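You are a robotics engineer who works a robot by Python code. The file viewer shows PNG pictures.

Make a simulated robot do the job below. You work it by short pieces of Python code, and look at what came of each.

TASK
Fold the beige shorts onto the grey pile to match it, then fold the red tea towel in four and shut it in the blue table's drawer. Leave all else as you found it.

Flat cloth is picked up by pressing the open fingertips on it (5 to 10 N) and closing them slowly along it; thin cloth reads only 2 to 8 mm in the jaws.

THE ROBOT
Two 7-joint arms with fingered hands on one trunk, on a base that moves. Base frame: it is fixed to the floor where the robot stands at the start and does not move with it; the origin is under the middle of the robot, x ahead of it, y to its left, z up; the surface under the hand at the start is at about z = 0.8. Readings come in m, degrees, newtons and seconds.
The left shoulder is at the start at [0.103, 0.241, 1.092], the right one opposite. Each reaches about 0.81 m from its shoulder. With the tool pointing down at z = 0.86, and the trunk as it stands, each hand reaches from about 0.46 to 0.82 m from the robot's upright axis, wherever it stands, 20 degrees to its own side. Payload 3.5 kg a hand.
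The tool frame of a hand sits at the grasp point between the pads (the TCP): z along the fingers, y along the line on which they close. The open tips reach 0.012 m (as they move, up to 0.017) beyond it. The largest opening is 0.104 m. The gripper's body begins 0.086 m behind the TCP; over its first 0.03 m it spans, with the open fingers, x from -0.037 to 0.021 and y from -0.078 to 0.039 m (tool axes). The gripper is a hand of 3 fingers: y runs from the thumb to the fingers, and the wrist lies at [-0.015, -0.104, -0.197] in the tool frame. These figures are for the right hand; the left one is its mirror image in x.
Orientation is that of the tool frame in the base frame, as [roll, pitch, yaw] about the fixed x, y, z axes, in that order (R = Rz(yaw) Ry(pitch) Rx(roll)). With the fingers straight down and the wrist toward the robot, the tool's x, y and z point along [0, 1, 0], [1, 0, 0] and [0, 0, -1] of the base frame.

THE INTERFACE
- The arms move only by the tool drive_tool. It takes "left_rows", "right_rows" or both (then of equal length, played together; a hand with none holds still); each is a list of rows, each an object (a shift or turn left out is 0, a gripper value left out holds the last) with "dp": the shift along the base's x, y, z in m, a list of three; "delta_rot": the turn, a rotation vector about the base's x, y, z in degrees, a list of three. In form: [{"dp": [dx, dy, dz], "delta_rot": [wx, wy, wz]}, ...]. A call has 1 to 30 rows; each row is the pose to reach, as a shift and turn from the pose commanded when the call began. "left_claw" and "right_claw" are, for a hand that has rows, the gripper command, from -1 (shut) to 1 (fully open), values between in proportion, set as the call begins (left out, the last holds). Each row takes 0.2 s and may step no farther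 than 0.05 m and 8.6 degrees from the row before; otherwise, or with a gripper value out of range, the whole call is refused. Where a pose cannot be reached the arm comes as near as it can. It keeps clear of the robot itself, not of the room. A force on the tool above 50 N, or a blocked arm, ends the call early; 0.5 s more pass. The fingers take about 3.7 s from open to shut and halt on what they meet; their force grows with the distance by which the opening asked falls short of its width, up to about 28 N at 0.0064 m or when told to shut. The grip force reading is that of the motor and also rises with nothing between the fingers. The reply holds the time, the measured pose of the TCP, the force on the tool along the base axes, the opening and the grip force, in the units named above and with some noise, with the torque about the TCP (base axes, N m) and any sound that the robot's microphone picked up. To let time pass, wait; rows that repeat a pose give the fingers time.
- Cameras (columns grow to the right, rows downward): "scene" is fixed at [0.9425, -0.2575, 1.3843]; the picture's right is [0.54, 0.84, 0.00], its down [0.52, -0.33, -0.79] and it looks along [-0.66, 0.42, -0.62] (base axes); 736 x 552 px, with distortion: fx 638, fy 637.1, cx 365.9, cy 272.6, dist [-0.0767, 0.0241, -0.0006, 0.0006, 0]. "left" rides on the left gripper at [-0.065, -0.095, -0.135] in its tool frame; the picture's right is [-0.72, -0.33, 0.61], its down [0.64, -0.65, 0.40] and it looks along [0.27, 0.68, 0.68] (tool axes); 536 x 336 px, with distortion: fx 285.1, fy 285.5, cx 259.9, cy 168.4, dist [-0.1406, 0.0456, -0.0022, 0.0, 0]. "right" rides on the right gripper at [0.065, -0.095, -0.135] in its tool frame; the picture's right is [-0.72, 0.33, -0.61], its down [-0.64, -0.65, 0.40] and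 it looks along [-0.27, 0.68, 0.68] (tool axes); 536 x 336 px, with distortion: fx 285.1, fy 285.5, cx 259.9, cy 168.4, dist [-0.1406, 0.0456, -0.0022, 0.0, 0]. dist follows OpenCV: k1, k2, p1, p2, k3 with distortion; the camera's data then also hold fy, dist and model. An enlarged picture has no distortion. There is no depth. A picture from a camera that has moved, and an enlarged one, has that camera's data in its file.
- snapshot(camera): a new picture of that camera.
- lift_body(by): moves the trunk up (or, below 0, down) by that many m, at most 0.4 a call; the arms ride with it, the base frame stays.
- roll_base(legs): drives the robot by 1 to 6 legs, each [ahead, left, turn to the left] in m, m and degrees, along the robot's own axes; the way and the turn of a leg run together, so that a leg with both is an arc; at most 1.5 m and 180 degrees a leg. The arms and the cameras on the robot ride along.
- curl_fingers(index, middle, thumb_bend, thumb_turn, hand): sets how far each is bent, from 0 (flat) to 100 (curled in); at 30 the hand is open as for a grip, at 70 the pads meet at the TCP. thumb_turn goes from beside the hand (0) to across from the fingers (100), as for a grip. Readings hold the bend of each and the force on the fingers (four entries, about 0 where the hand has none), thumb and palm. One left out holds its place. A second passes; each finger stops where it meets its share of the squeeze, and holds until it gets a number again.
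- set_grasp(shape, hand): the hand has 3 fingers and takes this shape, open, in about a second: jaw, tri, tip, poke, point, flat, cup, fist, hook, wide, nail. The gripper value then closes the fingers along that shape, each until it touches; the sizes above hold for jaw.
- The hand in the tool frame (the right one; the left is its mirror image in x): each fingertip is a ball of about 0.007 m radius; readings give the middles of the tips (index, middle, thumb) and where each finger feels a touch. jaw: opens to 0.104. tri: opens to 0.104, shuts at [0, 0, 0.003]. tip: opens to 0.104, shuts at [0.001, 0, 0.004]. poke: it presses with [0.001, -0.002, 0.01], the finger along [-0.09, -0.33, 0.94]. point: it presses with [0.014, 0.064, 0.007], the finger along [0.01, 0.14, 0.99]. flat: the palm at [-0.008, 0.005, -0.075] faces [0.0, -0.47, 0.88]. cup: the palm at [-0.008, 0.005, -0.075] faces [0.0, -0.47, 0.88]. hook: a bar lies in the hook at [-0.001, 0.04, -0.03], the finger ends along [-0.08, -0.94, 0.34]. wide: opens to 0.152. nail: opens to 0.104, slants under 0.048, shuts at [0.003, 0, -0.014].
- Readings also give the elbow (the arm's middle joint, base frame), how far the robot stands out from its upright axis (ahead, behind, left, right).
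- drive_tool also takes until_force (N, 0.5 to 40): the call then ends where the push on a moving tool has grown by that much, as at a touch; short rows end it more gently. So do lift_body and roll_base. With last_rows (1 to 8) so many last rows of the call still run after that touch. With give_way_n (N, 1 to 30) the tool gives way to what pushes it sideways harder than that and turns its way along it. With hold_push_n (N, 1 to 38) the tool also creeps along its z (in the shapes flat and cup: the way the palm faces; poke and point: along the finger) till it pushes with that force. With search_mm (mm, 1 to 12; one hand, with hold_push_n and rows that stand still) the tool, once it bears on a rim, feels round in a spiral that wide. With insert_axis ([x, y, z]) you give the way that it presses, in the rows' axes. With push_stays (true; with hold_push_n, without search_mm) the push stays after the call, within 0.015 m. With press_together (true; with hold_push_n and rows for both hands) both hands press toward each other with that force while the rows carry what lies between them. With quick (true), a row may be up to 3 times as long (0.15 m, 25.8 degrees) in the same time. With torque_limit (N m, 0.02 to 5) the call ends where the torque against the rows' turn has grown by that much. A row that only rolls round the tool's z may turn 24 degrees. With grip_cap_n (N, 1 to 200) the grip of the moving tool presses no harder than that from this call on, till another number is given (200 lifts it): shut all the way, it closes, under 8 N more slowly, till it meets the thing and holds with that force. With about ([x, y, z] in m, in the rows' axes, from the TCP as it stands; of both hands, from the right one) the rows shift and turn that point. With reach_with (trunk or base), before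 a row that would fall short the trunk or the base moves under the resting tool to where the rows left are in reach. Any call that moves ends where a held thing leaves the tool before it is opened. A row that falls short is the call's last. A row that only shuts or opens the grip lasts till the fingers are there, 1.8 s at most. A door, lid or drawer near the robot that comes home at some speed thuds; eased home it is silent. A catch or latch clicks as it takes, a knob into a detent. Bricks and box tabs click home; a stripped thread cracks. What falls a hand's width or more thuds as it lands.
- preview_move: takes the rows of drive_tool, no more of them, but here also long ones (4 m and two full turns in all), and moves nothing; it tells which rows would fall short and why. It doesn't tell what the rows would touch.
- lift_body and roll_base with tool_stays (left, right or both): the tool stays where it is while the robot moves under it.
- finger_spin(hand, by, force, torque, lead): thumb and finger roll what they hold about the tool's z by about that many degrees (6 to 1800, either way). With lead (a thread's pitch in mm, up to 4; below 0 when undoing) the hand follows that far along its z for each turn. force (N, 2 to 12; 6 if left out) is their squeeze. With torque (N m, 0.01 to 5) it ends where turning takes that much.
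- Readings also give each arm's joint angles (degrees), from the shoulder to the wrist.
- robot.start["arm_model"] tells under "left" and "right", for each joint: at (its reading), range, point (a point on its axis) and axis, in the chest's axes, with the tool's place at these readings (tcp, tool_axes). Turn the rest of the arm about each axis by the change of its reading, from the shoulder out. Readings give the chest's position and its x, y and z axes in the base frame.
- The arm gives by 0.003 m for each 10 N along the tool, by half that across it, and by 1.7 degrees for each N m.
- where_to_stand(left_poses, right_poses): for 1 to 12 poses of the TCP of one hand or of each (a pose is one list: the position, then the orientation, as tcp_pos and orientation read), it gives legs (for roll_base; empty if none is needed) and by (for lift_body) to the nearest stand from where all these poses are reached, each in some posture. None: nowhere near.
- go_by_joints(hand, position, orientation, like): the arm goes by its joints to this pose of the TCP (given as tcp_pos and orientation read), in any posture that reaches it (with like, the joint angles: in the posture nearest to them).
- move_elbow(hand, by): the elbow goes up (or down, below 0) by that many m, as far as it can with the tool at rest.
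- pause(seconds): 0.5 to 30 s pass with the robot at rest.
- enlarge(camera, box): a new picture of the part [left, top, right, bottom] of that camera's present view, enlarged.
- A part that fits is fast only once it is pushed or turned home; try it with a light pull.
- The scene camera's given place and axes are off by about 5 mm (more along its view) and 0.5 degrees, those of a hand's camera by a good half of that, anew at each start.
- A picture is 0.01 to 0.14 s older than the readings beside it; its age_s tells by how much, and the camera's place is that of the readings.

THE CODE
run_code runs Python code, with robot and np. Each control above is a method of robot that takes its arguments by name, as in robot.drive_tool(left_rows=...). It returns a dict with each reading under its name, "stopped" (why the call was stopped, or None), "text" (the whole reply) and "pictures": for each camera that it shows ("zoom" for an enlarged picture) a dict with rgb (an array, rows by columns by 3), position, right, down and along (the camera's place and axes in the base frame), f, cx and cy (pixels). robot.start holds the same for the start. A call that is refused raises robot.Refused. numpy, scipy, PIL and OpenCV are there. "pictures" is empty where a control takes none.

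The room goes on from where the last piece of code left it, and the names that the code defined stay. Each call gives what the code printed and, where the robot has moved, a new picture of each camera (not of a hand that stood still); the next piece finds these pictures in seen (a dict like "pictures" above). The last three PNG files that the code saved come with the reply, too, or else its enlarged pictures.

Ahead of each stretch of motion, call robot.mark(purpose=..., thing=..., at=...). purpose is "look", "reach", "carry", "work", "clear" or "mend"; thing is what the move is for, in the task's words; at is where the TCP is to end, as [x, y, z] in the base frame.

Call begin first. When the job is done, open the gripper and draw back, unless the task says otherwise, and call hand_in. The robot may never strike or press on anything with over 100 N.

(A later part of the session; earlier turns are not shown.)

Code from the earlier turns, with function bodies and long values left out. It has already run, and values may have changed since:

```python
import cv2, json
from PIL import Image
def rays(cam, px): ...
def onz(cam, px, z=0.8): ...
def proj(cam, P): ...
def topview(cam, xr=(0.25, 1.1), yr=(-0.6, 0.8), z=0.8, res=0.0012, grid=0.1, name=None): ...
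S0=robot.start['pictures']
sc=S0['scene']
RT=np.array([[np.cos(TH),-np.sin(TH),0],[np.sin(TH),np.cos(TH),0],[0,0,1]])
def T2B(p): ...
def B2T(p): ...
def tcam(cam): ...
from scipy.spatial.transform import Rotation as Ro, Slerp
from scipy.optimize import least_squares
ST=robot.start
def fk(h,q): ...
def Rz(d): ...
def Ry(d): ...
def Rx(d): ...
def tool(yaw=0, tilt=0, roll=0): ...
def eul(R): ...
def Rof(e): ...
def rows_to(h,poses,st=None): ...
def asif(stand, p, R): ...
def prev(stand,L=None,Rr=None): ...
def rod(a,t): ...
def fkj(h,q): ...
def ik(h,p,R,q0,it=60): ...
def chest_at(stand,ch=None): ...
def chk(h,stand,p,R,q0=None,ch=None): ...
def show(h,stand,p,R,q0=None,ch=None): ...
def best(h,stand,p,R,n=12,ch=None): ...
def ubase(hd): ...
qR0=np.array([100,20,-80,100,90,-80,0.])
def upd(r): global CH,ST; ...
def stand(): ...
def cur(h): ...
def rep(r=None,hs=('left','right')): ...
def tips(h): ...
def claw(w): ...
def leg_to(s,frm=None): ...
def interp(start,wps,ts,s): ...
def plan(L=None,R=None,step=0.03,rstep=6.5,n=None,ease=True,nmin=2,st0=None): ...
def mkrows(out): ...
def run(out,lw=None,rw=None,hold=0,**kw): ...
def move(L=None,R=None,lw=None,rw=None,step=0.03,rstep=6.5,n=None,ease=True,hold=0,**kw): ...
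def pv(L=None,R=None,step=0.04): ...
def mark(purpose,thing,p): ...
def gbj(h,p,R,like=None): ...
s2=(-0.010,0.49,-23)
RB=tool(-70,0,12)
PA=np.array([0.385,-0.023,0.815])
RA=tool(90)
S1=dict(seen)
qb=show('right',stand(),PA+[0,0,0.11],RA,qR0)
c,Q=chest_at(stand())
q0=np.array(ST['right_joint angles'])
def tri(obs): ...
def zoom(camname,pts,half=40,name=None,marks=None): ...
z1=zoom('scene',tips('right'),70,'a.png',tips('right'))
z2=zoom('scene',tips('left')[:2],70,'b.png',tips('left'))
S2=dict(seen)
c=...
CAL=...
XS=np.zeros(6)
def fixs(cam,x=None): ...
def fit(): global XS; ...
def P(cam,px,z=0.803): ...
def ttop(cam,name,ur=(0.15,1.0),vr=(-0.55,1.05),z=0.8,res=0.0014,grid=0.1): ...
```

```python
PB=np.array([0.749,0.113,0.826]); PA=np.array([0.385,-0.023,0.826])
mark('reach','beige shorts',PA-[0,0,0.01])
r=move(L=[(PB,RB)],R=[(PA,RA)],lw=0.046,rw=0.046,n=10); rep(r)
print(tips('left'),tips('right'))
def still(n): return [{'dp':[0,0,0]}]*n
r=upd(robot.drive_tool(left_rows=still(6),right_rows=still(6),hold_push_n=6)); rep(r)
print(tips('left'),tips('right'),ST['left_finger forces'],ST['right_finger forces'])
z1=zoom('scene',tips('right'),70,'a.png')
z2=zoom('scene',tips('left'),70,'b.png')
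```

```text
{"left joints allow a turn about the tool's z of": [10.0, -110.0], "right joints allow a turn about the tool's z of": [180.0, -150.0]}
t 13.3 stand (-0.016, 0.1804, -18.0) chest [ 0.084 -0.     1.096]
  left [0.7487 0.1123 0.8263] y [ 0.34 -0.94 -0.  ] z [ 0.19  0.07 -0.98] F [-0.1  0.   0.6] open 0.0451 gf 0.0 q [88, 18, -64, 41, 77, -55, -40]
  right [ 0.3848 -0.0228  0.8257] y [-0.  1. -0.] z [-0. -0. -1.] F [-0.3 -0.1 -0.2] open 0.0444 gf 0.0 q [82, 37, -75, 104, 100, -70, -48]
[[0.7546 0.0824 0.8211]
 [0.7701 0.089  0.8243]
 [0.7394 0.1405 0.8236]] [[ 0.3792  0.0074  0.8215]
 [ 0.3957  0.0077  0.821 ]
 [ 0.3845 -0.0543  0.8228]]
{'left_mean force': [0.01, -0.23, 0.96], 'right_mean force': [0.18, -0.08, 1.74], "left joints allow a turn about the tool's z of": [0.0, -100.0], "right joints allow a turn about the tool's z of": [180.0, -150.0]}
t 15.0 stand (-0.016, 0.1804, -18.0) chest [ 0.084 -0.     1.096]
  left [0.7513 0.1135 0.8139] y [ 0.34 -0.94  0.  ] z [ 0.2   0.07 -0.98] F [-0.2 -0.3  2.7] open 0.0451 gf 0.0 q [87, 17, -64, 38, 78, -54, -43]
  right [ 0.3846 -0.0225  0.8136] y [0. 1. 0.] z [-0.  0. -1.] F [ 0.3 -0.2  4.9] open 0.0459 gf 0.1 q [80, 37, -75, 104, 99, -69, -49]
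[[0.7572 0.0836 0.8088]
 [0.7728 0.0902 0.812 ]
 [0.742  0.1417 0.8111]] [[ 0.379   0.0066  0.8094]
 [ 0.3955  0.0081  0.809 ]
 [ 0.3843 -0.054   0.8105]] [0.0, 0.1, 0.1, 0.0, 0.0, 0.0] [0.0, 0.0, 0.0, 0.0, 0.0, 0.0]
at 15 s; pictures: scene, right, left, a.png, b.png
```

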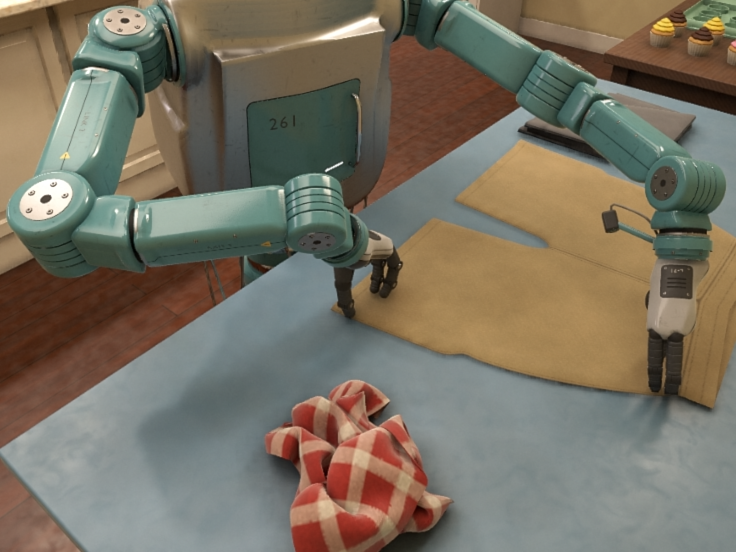

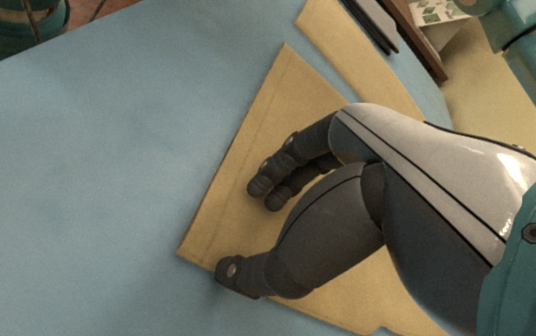

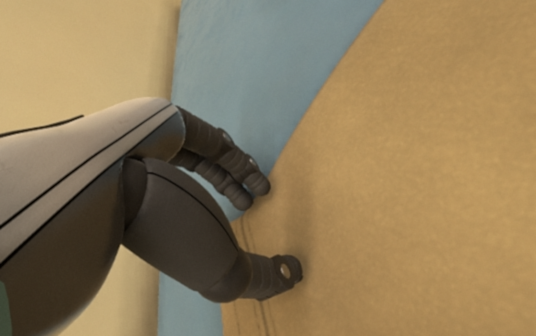

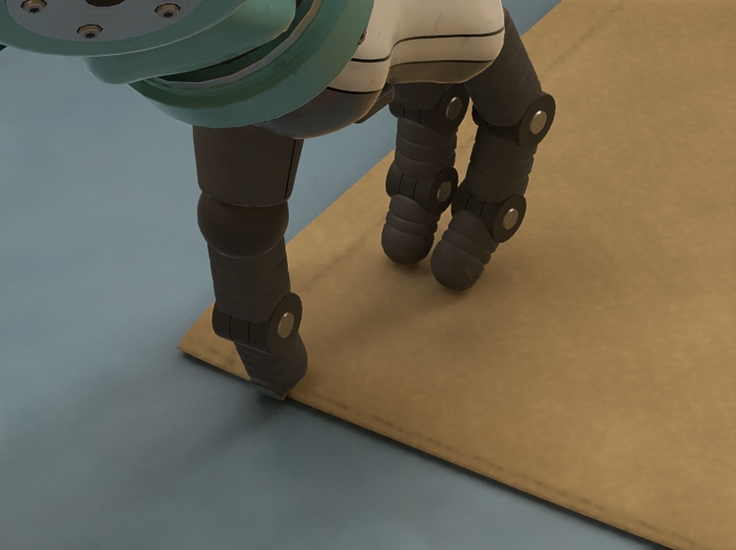

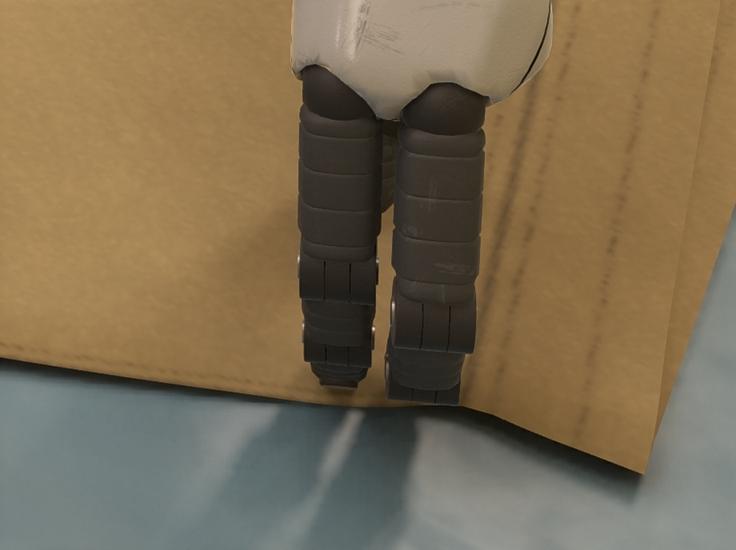

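```python
def rv(axis,deg): return T2B(np.array(axis)*deg).tolist()
pl,Rl=cur('left'); pr,Rr=cur('right')
dl=Ro.from_matrix(RT@tool(-70,2,12)@Rl.T@RT.T).as_rotvec(degrees=True).tolist()
dr=Ro.from_matrix(RT@tool(90,1)@Rr.T@RT.T).as_rotvec(degrees=True).tolist()
r=upd(robot.drive_tool(left_rows=[{'delta_rot':dl}]*5,right_rows=[{'delta_rot':dr}]*5,hold_push_n=7)); rep(r)
print(tips('left'),tips('right'))
def shiftrows(d,n,hold): return [{'dp':T2B(np.array(d)*min(1,(i+1)/n)).tolist()} for i in range(n+hold)]
r=upd(robot.drive_tool(left_rows=shiftrows([-0.006,0.016,0],8,4),right_rows=shiftrows([0,0.017,0],8,4),left_claw=-1,right_claw=-1,hold_push_n=7)); rep(r)
print(tips('left'),tips('right'),ST['left_finger forces'],ST['right_finger forces'])
z1=zoom('scene',tips('right'),70,'a.png')
z2=zoom('scene',tips('left'),70,'b.png')
```

```text
{'left_mean force': [-1.64, -0.62, 7.25], 'right_mean force': [-0.33, -0.5, 6.04], "left joints allow a turn about the tool's z of": [10.0, -110.0], "right joints allow a turn about the tool's z of": [180.0, -150.0]}
t 16.6 stand (-0.0161, 0.1803, -18.0) chest [ 0.083 -0.     1.096]
  left [0.7512 0.1133 0.8142] y [ 0.33 -0.94  0.03] z [ 0.21  0.04 -0.98] F [-2.3 -0.7  8.1] open 0.0451 gf 0.1 q [86, 18, -63, 40, 78, -53, -43]
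  right [ 0.3847 -0.0225  0.8135] y [-0.    1.    0.02] z [ 0.    0.02 -1.  ] F [ 0.5 -1.1  6.4] open 0.0448 gf 0.1 q [80, 37, -75, 103, 100, -69, -50]
[[0.7569 0.0833 0.8099]
 [0.7724 0.0899 0.8132]
 [0.7413 0.1426 0.8099]] [[ 0.3789  0.0075  0.8096]
 [ 0.3956  0.0081  0.8094]
 [ 0.3845 -0.0539  0.81  ]]
{'left_mean force': [-0.68, -0.81, 6.88], 'right_mean force': [-0.55, 1.18, 7.92], "left joints allow a turn about the tool's z of": [10.0, -120.0], "right joints allow a turn about the tool's z of": [180.0, -150.0]}
t 19.5 stand (-0.016, 0.1804, -18.0) chest [0.083 0.    1.096]
  left [0.7456 0.1292 0.8142] y [ 0.33 -0.94  0.04] z [ 0.22  0.04 -0.98] F [-0.6  0.2  6.8] open 0.0 gf 27.9 q [84, 23, -62, 48, 78, -53, -40]
  right [ 0.3845 -0.0047  0.8152] y [-0.    1.    0.01] z [ 0.    0.01 -1.  ] F [-1.   1.   8.3] open 0.0 gf 28.1 q [80, 35, -75, 104, 98, -68, -47]
[[0.7414 0.1238 0.8082]
 [0.759  0.13   0.8118]
 [0.7427 0.1397 0.8104]] [[ 0.379  -0.003   0.8114]
 [ 0.3985 -0.0005  0.8118]
 [ 0.3852 -0.017   0.8122]] [0.0, 0.0, 0.1, 0.0, 0.0, 0.1] [0.1, 0.1, 0.1, 0.0, 0.1, 0.0]
at 20 s; pictures: scene, right, left, a.png, b.png
```

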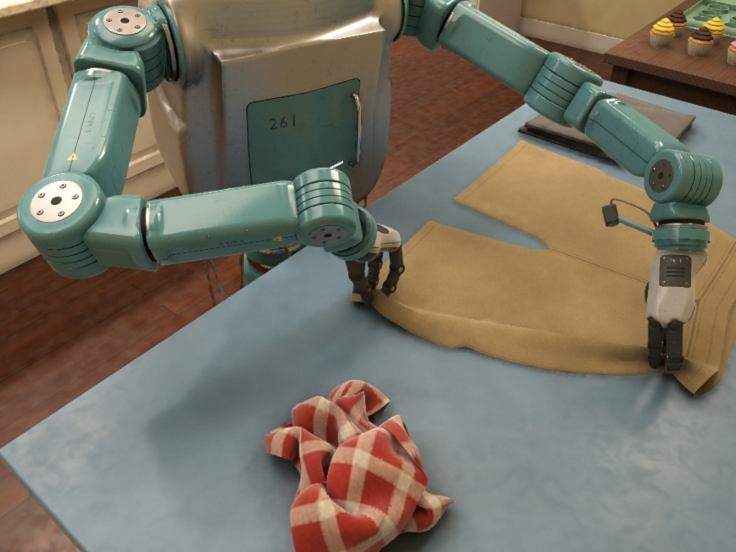

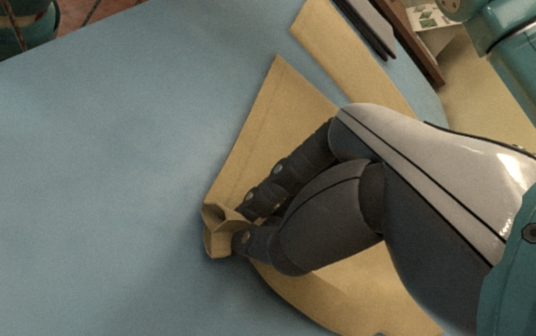

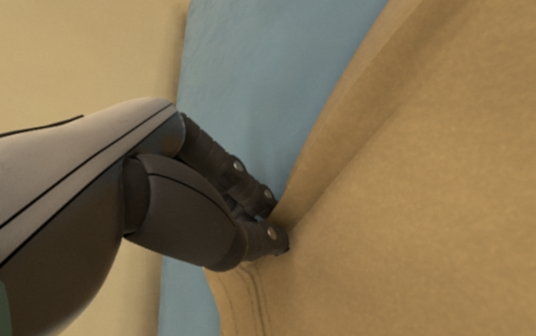

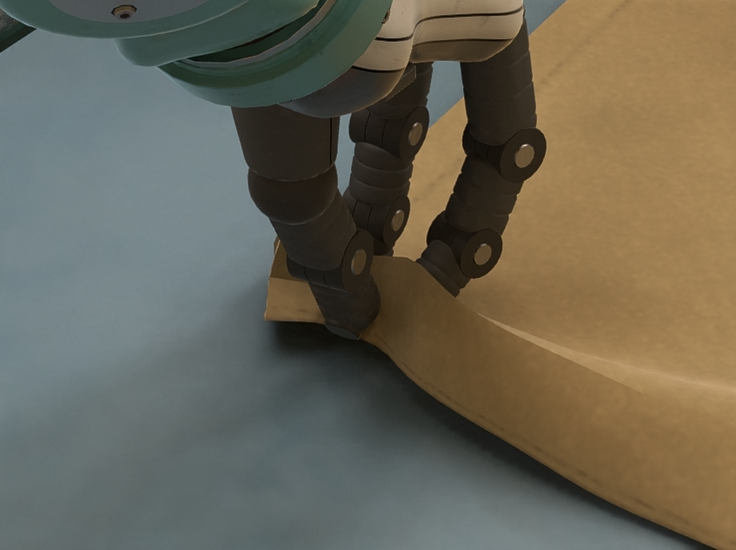

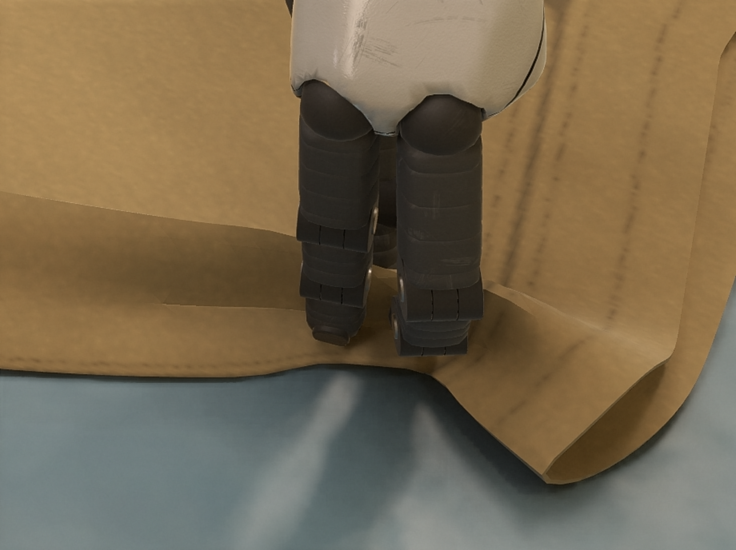

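```python
mark('work','beige shorts',(0.344,0.514,0.83))
r=move(L=[((0.744,0.133,0.845),tool(-71,2,12))],R=[((0.384,0.004,0.87),tool(90,0))],step=0.015,ease=False); rep(r)
z1=zoom('scene',tips('right'),90,'a.png')
z2=zoom('scene',tips('left'),90,'b.png')
```

```text
{"left joints allow a turn about the tool's z of": [10.0, -120.0], "right joints allow a turn about the tool's z of": [180.0, -150.0]}
t 21.5 stand (-0.016, 0.1804, -18.0) chest [0.084 0.    1.096]
  left [0.7445 0.1339 0.8414] y [ 0.32 -0.95  0.03] z [ 0.2   0.04 -0.98] F [-1.2 -0.4 -0.1] open 0.0 gf 28.1 q [86, 24, -62, 50, 78, -57, -39]
  right [0.3849 0.0017 0.8655] y [-0.  1. -0.] z [-0. -0. -1.] F [ 0.8  1.  -1. ] open 0.0 gf 28.4 q [85, 34, -72, 106, 101, -72, -41]
at 22 s; pictures: scene, right, left, a.png, b.png
```

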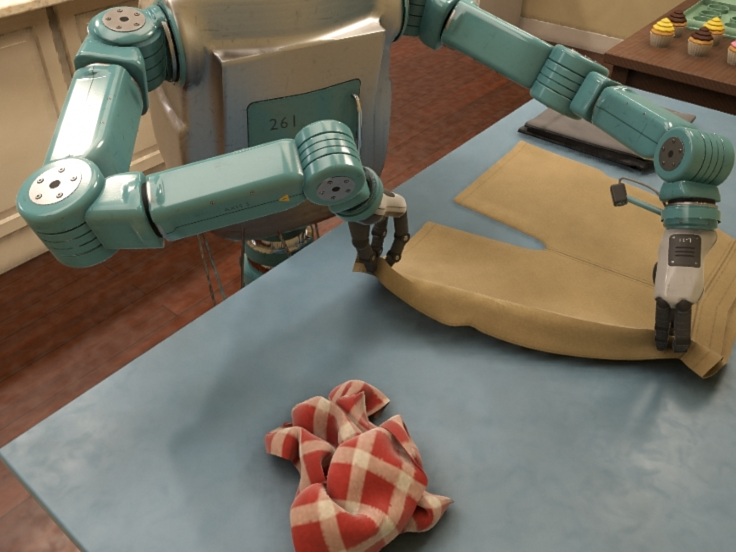

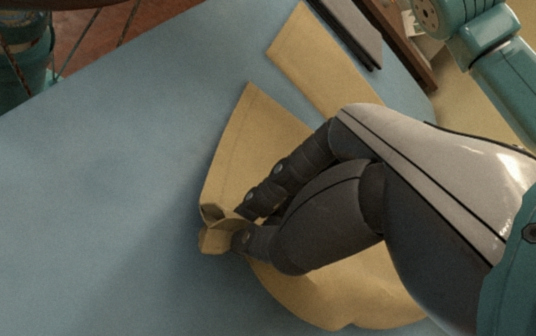

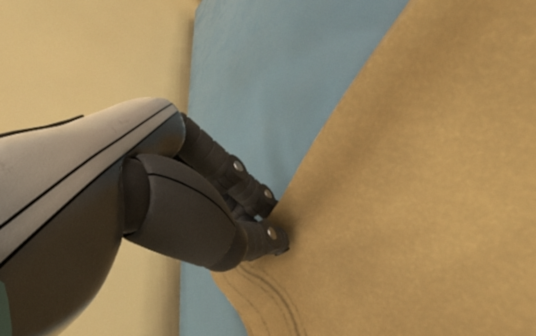

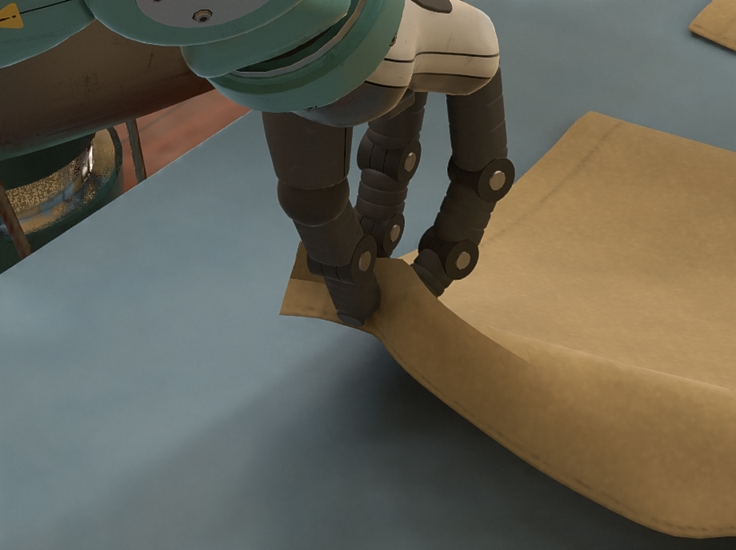

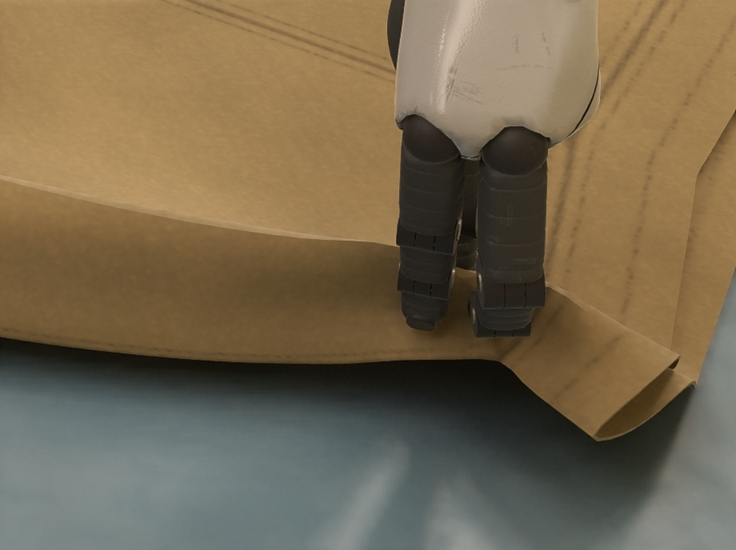

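```python
r=move(L=[((0.742,0.139,0.86),tool(-73,5,12)),((0.738,0.148,0.878),tool(-76,10,12))],R=[((0.381,0.04,0.94),tool(90,-8)),((0.378,0.108,1.0),tool(90,-20))],step=0.025); rep(r)
Image.fromarray(r['pictures']['scene']['rgb']).save('a.png')
s0=stand(); s2=(s0[0],s0[1]+0.315,s0[2]-3)
r=upd(robot.roll_base(legs=[leg_to(s2)])); rep(r)
```

```text
{"left joints allow a turn about the tool's z of": [20.0, -150.0], "right joints allow a turn about the tool's z of": [140.0, -80.0]}
t 23.9 stand (-0.0161, 0.1803, -18.0) chest [0.084 0.    1.096]
  left [0.738  0.1483 0.8773] y [ 0.2  -0.97  0.17] z [ 0.24 -0.12 -0.96] F [-1.2 -0.2  0.7] open 0.0 gf 27.9 q [84, 31, -55, 58, 86, -58, -49]
  right [0.3779 0.1079 1.    ] y [ 0.    0.94 -0.35] z [-0.   -0.35 -0.94] F [ 2.4 -0.1 -1.4] open 0.0 gf 28.0 q [112, 4, -74, 94, 104, -90, -15]
Traceback (most recent call last):
  File "code20", line 3, in <module>
    Image.fromarray(r['pictures']['scene']['rgb']).save('a.png')
                    ~~~~~~~~~~~~~^^^^^^^^^
KeyError: 'scene'
at 24 s; pictures: scene, right, left
```

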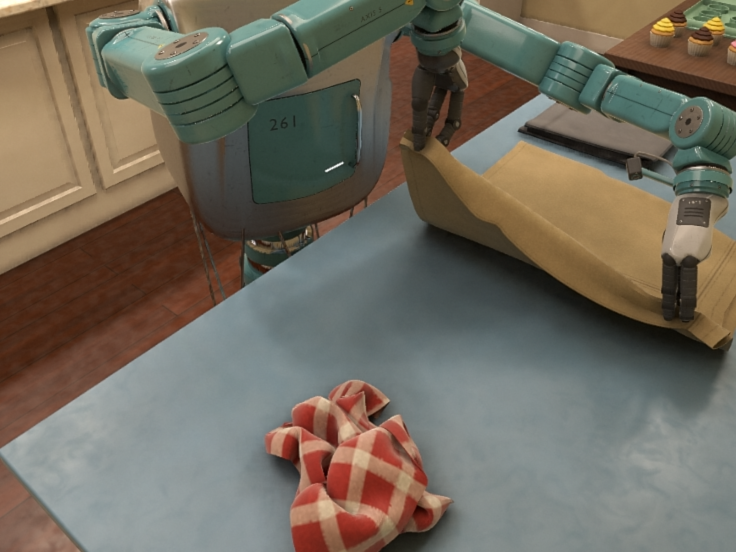

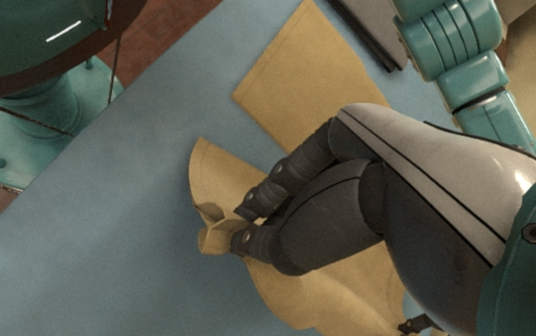

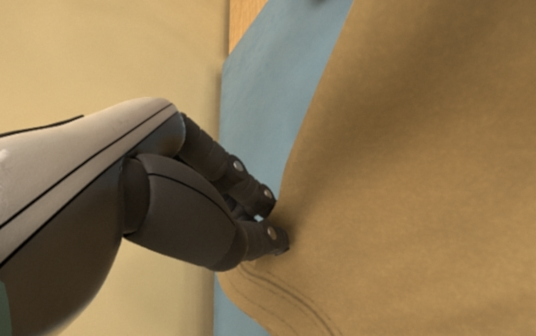

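```python
s0=stand(); s2=(s0[0],s0[1]+0.325,s0[2]-4)
r=upd(robot.roll_base(legs=[leg_to(s2)])); rep(r)
z1=zoom('scene',(0.55,0.38,0.87),170,'a.png')
for t in (-25,-35,-45): show('right',stand(),(0.344,0.514,0.83),tool(90,t),ST['right_joint angles'])
for t in (20,30): show('left',stand(),(0.721,0.442,0.83),tool(-90,t,10),ST['left_joint angles'])
```

```text
t 26.7 stand (-0.0148, 0.5021, -22.5) chest [ 0.083 -0.001  1.096]
  left [0.7336 0.4149 0.8774] y [ 0.13 -0.98  0.17] z [ 0.23 -0.13 -0.96] F [-0.9 -0.   0.1] open 0.0 gf 27.9 q [84, 31, -55, 58, 86, -58, -49]
  right [0.3716 0.4006 1.0002] y [ 0.07  0.94 -0.35] z [-0.02 -0.34 -0.94] F [ 1.6  0.2 -0.6] open 0.0 gf 27.8 q [112, 5, -74, 94, 104, -90, -15]
r (-0.0148, 0.5021, -22.5) [0.34 0.51 0.83] err 0.000 mg 8 [ 97. -15. -92.  88.  86. -77.  -9.] elb [0.29 0.23 1.06] wr [0.36 0.5  1.05]
r (-0.0148, 0.5021, -22.5) [0.34 0.51 0.83] err 0.000 mg 0 [100. -23. -95.  80.  87. -84.  -9.] elb [0.29 0.27 1.07] wr [0.36 0.54 1.05]
r (-0.0148, 0.5021, -22.5) [0.34 0.51 0.83] err 0.062 mg 0 [ 97. -23. -95.  72.  84. -95. -10.] elb [0.29 0.27 1.06] wr [0.39 0.53 1.04]
l (-0.0148, 0.5021, -22.5) [0.72 0.44 0.83] err 0.000 mg 45 [ 73.  28. -36.  47.  96. -67. -78.] elb [0.45 0.71 0.97] wr [0.71 0.61 0.98]
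l (-0.0148, 0.5021, -22.5) [0.72 0.44 0.83] err 0.000 mg 38 [ 70.  25. -25.  40.  99. -71. -89.] elb [0.44 0.7  0.96] wr [0.72 0.63 0.95]
at 27 s; pictures: scene, right, left, a.png
```

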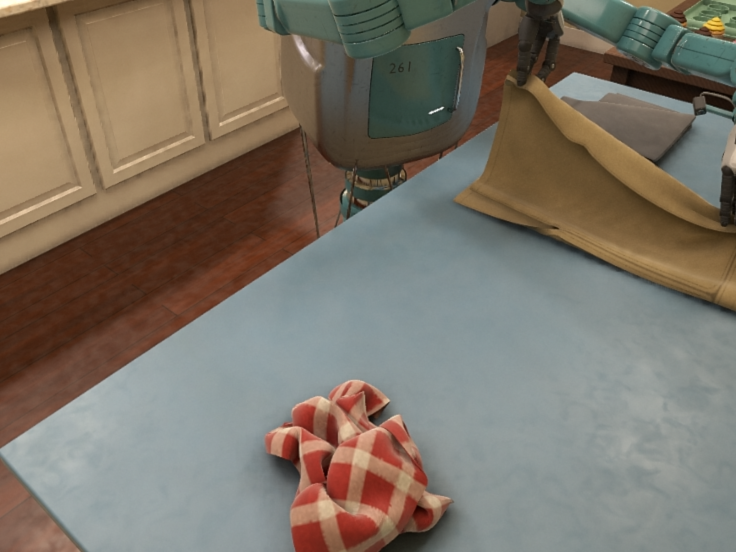

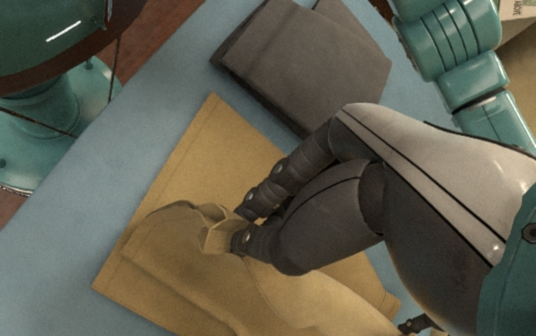

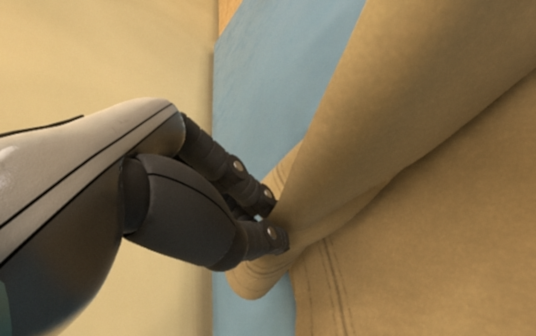

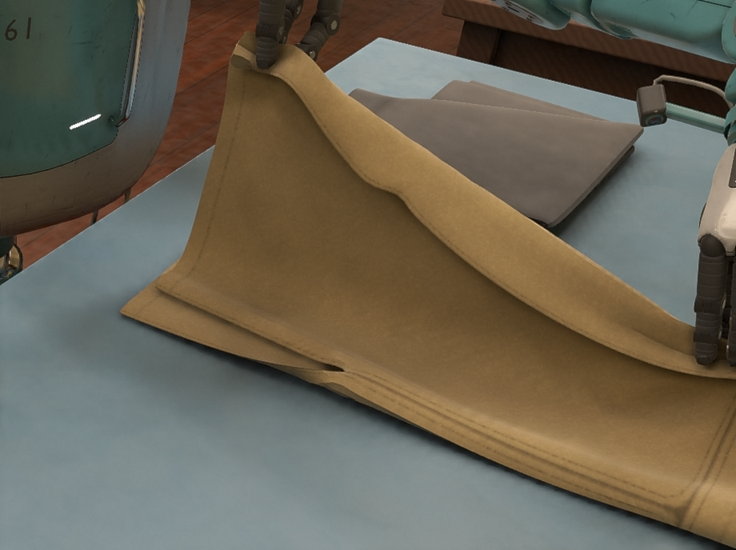

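```python
S3=dict(seen)
ttop(z1,'a.png',ur=(0.25,0.88),vr=(0.15,0.65),z=0.808,res=0.0008,grid=0.05)
ttop(S3['right'],'b.png',ur=(0.22,0.88),vr=(0.2,0.95),z=0.804,res=0.0009,grid=0.05)
zp=robot.enlarge(camera='right',box=[195,0,415,150])['pictures']['zoom']
Image.fromarray(zp['rgb']).save('c.png')
```

```text
at 28 s; pictures: a.png, b.png, c.png
```

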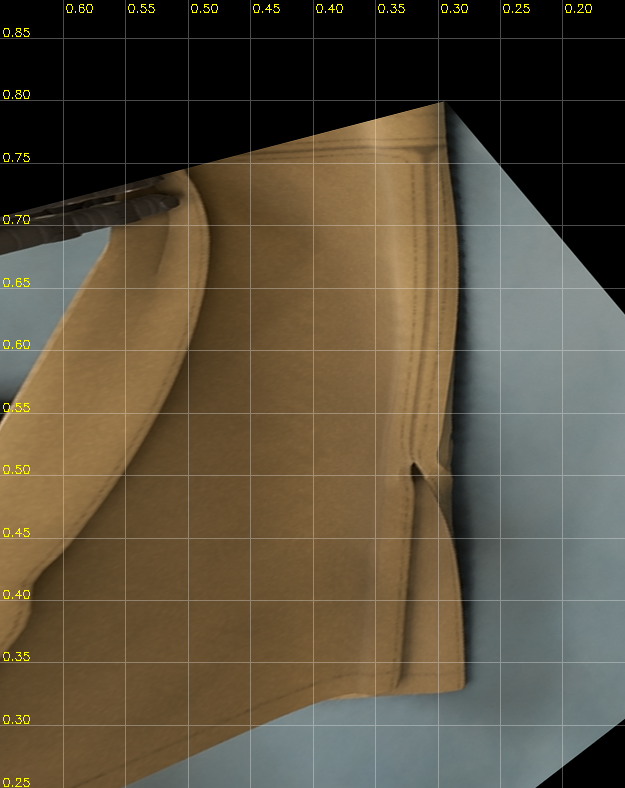

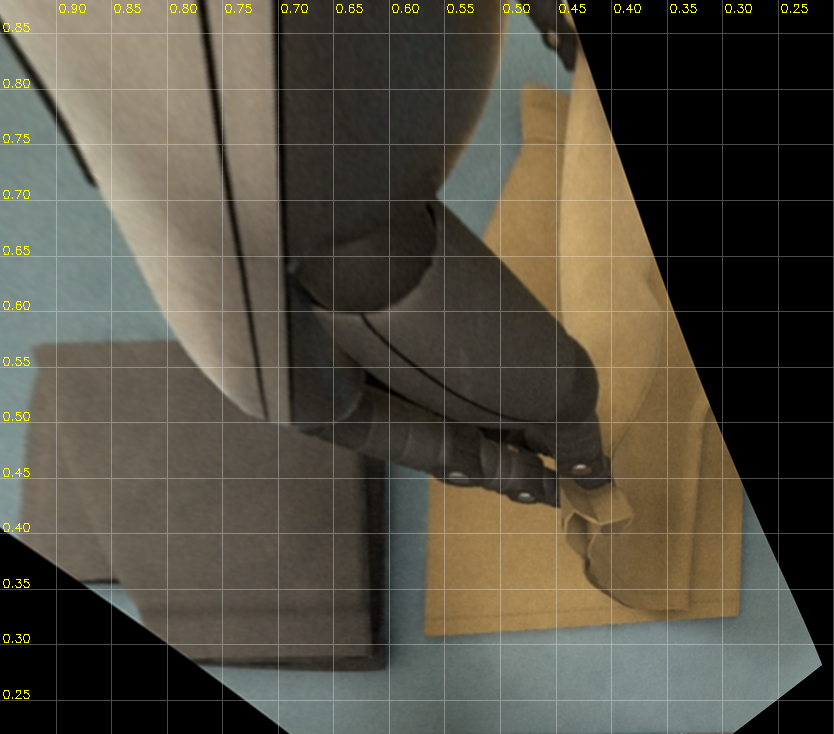

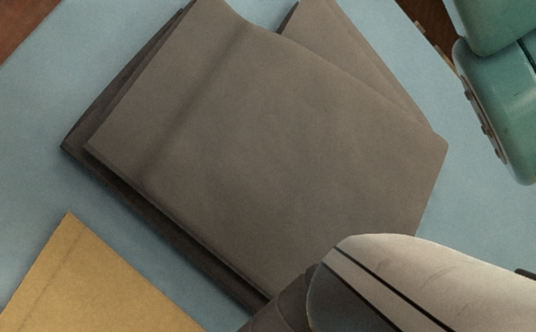

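```python
Lw=[((0.728,0.432,0.858),tool(-86,19,11)),((0.72,0.446,0.828),tool(-92,28,10))]
Rw=[((0.358,0.468,0.915),tool(88,-24)),((0.345,0.523,0.828),tool(90,-27))]
pv(Lw,Rw)
r=move(L=Lw,R=Rw,step=0.022); rep(r)
z1=zoom('scene',(0.55,0.42,0.82),150,'a.png')
```

```text
8 every row is in reach
{"left joints allow a turn about the tool's z of": [0.0, -40.0], "right joints allow a turn about the tool's z of": [60.0, -20.0]}
t 30.4 stand (-0.0148, 0.5027, -22.5) chest [ 0.083 -0.001  1.096]
  left [0.7198 0.4459 0.8281] y [-0.11 -0.88  0.46] z [ 0.14 -0.47 -0.87] F [-0.5  0.7  1.1] open 0.0 gf 28.1 q [74, 28, -39, 38, 110, -69, -92]
  right [0.3448 0.5229 0.828 ] y [ 0.    0.89 -0.46] z [-0.   -0.46 -0.89] F [ 1.8 -1.1 -0.1] open 0.0 gf 28.2 q [98, -19, -93, 85, 86, -79, -9]
at 30 s; pictures: scene, right, left, a.png
```

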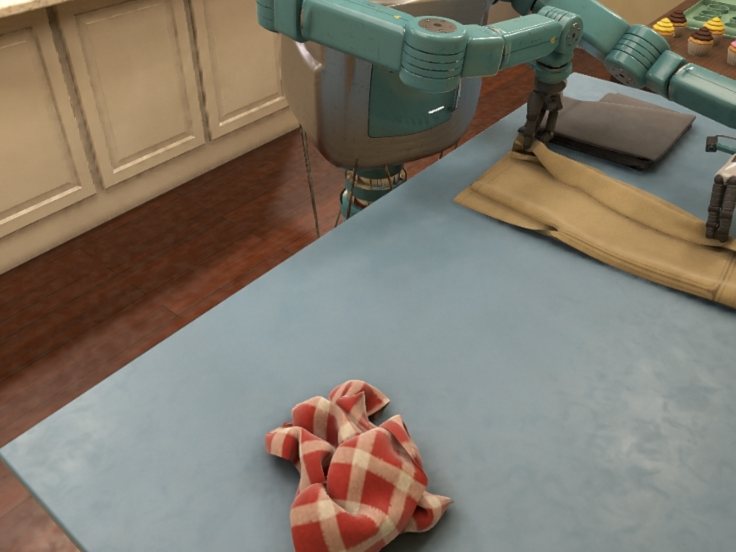

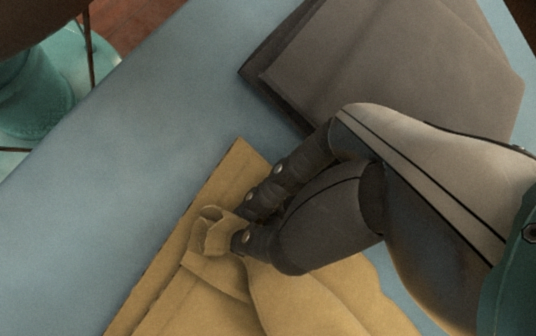

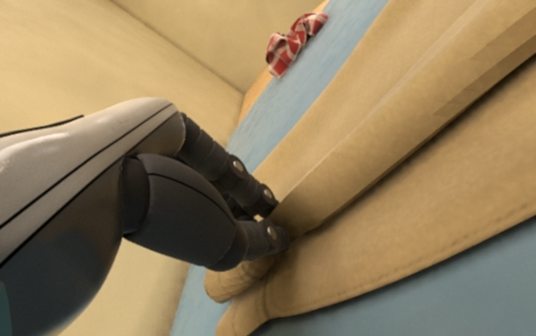

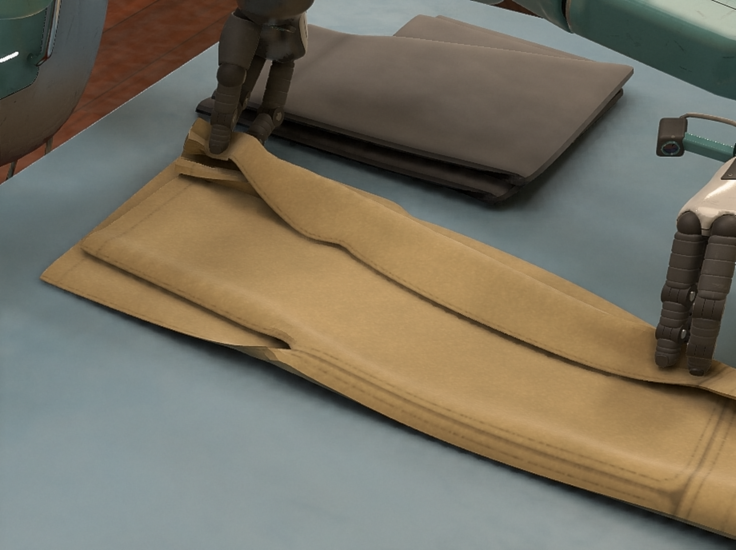

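```python
mark('clear','beige shorts',(0.345,0.54,0.88))
pl,Rl=cur('left'); pr,Rr=cur('right')
r=move(L=[(pl+[0,0.004,0.008],Rl)],R=[(pr+[0,0.004,0.01],tool(90,-24))],lw=0.05,rw=0.05,n=8,hold=2); rep(r)
z1=zoom('scene',(0.55,0.42,0.82),150,'a.png')
```

```text
{'left_mean force': [-1.05, 0.35, 0.94], 'right_mean force': [1.3, 0.1, -0.7], "left joints allow a turn about the tool's z of": [10.0, -40.0], "right joints allow a turn about the tool's z of": [60.0, -20.0]}
t 32.6 stand (-0.0148, 0.5027, -22.5) chest [ 0.083 -0.001  1.096]
  left [0.7202 0.4499 0.8363] y [-0.11 -0.88  0.46] z [ 0.14 -0.47 -0.87] F [-0.7  0.7  0.6] open 0.0511 gf 0.0 q [74, 29, -39, 40, 110, -69, -90]
  right [0.3452 0.5267 0.8379] y [-0.01  0.91 -0.41] z [ 0.   -0.41 -0.91] F [ 1.4 -0.6 -0.7] open 0.0503 gf 0.0 q [97, -17, -91, 86, 86, -78, -9]
at 33 s; pictures: scene, right, left, a.png
```

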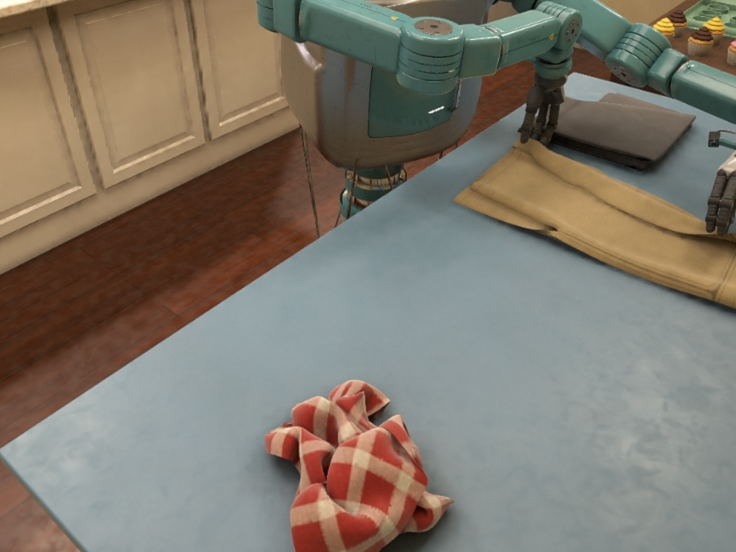

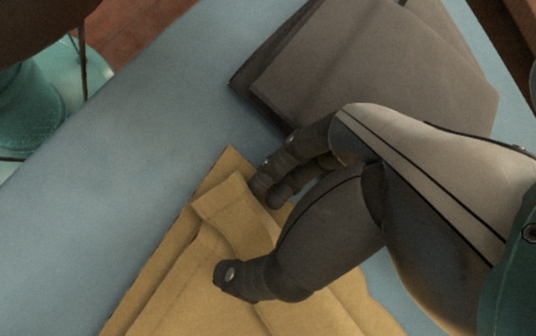

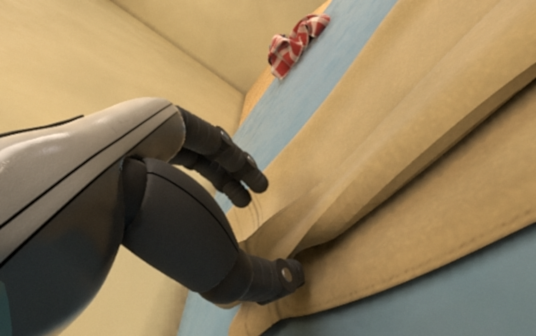

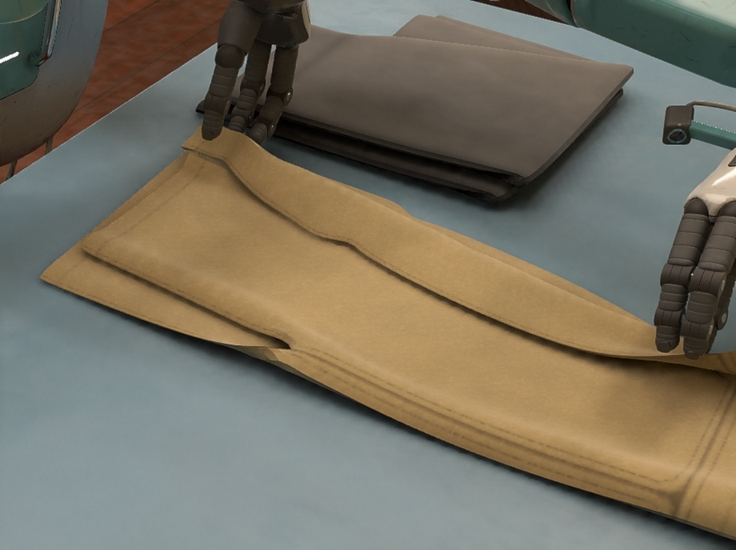

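```python
print(tips('left'),tips('right'))
ttop(z1,'a.png',ur=(0.25,0.82),vr=(0.22,0.65),z=0.816,res=0.0008,grid=0.05)
ttop(seen['right'],'b.png',ur=(0.25,0.55),vr=(0.35,0.7),z=0.814,res=0.0005,grid=0.025)
zl=robot.enlarge(camera='left',box=[190,60,536,336])['pictures']['zoom']
Image.fromarray(zl['rgb']).save('c.png')
```

```text
[[0.7117 0.4195 0.8461]
 [0.7283 0.4193 0.8507]
 [0.7245 0.4779 0.819 ]] [[0.3388 0.5546 0.8217]
 [0.3563 0.5541 0.8213]
 [0.3454 0.494  0.8483]]
at 33 s; pictures: a.png, b.png, c.png
```

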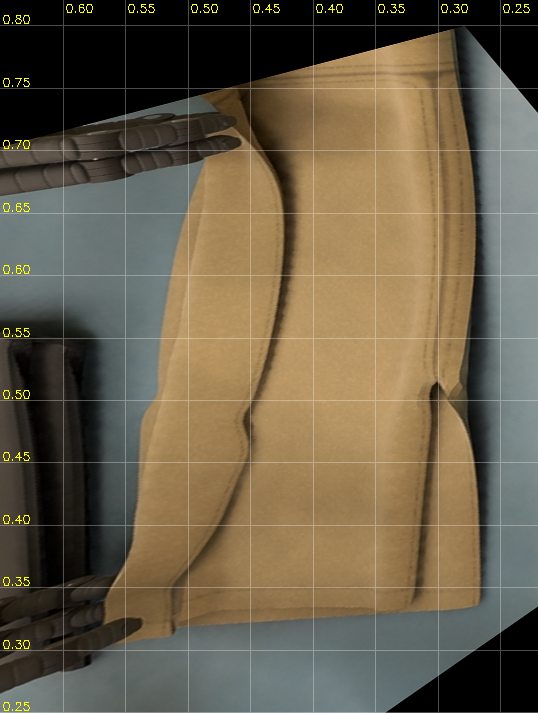

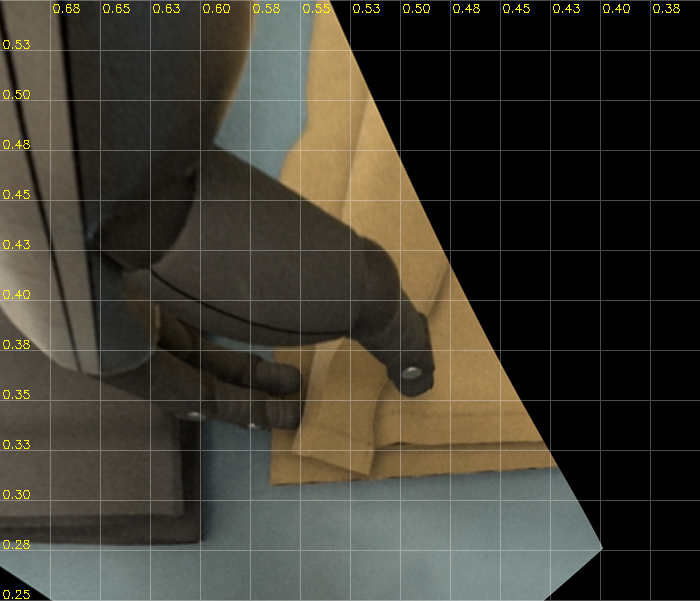

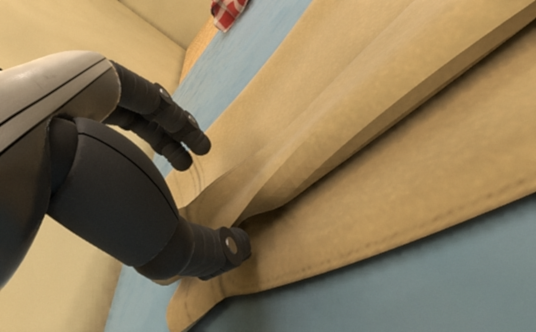

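```python
Lw=[((0.715,0.465,0.885),tool(-80,15,6)),((0.56,0.42,0.885),tool(-25,2,0)),((0.51,0.412,0.845),tool(-12))]
Rw=[((0.35,0.50,0.90),tool(85,-12)),((0.44,0.28,0.95),tool(55)),((0.50,0.16,0.95),tool(35))]
pv(Lw,Rw)
mark('work','beige shorts',(0.51,0.555,0.82))
r=move(L=Lw,R=Rw,lw=0.104,step=0.035); rep(r)
print(tips('left'))
z1=zoom('scene',(0.55,0.42,0.82),150,'a.png',tips('left'))
```

```text
18 every row is in reach
{"left joints allow a turn about the tool's z of": [240.0, -90.0], "right joints allow a turn about the tool's z of": [170.0, -70.0]}
t 36.7 stand (-0.0148, 0.5027, -22.5) chest [ 0.083 -0.001  1.096]
  left [0.5096 0.4124 0.8448] y [ 0.98 -0.21  0.  ] z [ 0. -0. -1.] F [ 0.4 -0.3  0.7] open 0.0984 gf 0.1 q [74, 31, -67, 120, 32, -105, 80]
  right [0.4995 0.1603 0.9501] y [0.82 0.57 0.01] z [ 0.  0. -1.] F [0.  0.4 0. ] open 0.0503 gf 0.2 q [98, 37, -72, 86, 91, -68, -10]
[[0.5651 0.3939 0.8418]
 [0.5693 0.41   0.8411]
 [0.4517 0.4243 0.8425]]
at 37 s; pictures: scene, right, left, a.png
```

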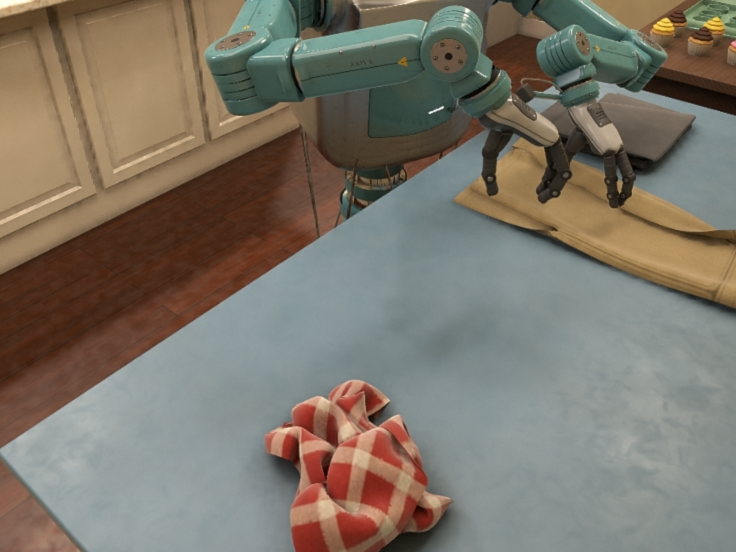

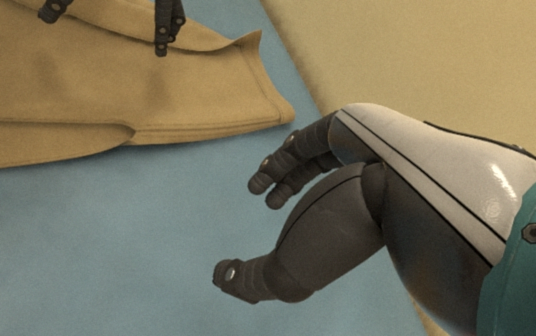

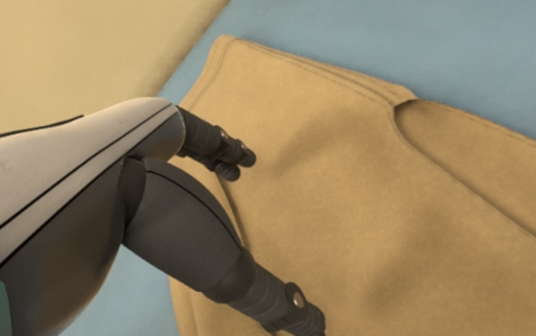

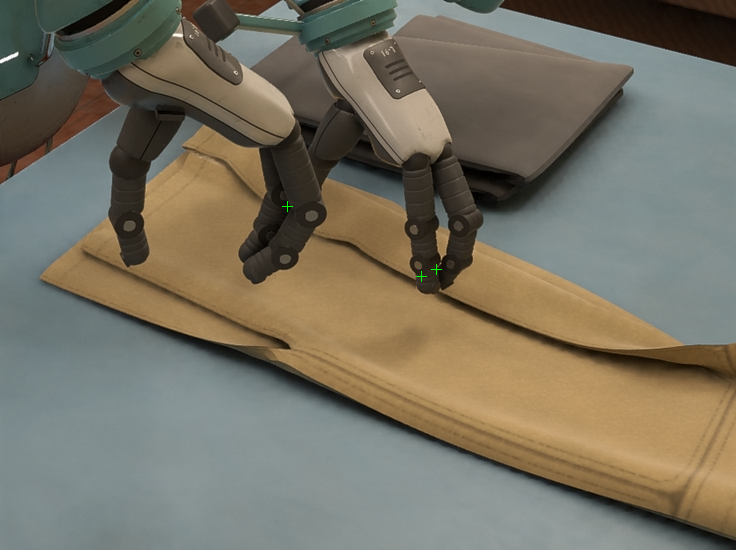

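```python
print(tri([(seen['left'],(394,108)),(fixs(z1),(289,346)),(seen['right'],(134,131))]))
R_=tool(-12,1)
out=plan(L=[((0.51,0.412,0.821),R_)],step=0.012,ease=False)
o2=plan(L=[((0.512,0.43,0.819),R_),((0.514,0.50,0.819),R_),((0.515,0.545,0.821),R_),((0.515,0.572,0.86),R_)],step=0.016,ease=False,st0={'left':out['left'][-1]})
r=run({'left':out['left']+o2['left']},until_force=None) if False else run({'left':out['left']+o2['left']}); rep(r)
z1=zoom('scene',(0.55,0.42,0.82),150,'a.png')
```

```text
(array([0.514 , 0.303 , 0.8153]), [0.0015, 0.0012, 0.0015])
{"left joints allow a turn about the tool's z of": [240.0, -90.0]}
t 40.1 stand (-0.0148, 0.5027, -22.5) chest [ 0.084 -0.001  1.095]
  left [0.5151 0.5722 0.8593] y [ 0.98 -0.21  0.01] z [ 0.01 -0.01 -1.  ] F [-0.3 -0.5  0.2] open 0.0984 gf 0.1 q [68, 67, -59, 140, 43, -89, 76]
  right [0.4996 0.1603 0.95  ] y [0.82 0.57 0.01] z [ 0.01  0.   -1.  ] F [-0.2  0.2 -0.4] open 0.0503 gf 0.1 q [99, 37, -72, 86, 91, -68, -9]
at 40 s; pictures: scene, left, a.png
```

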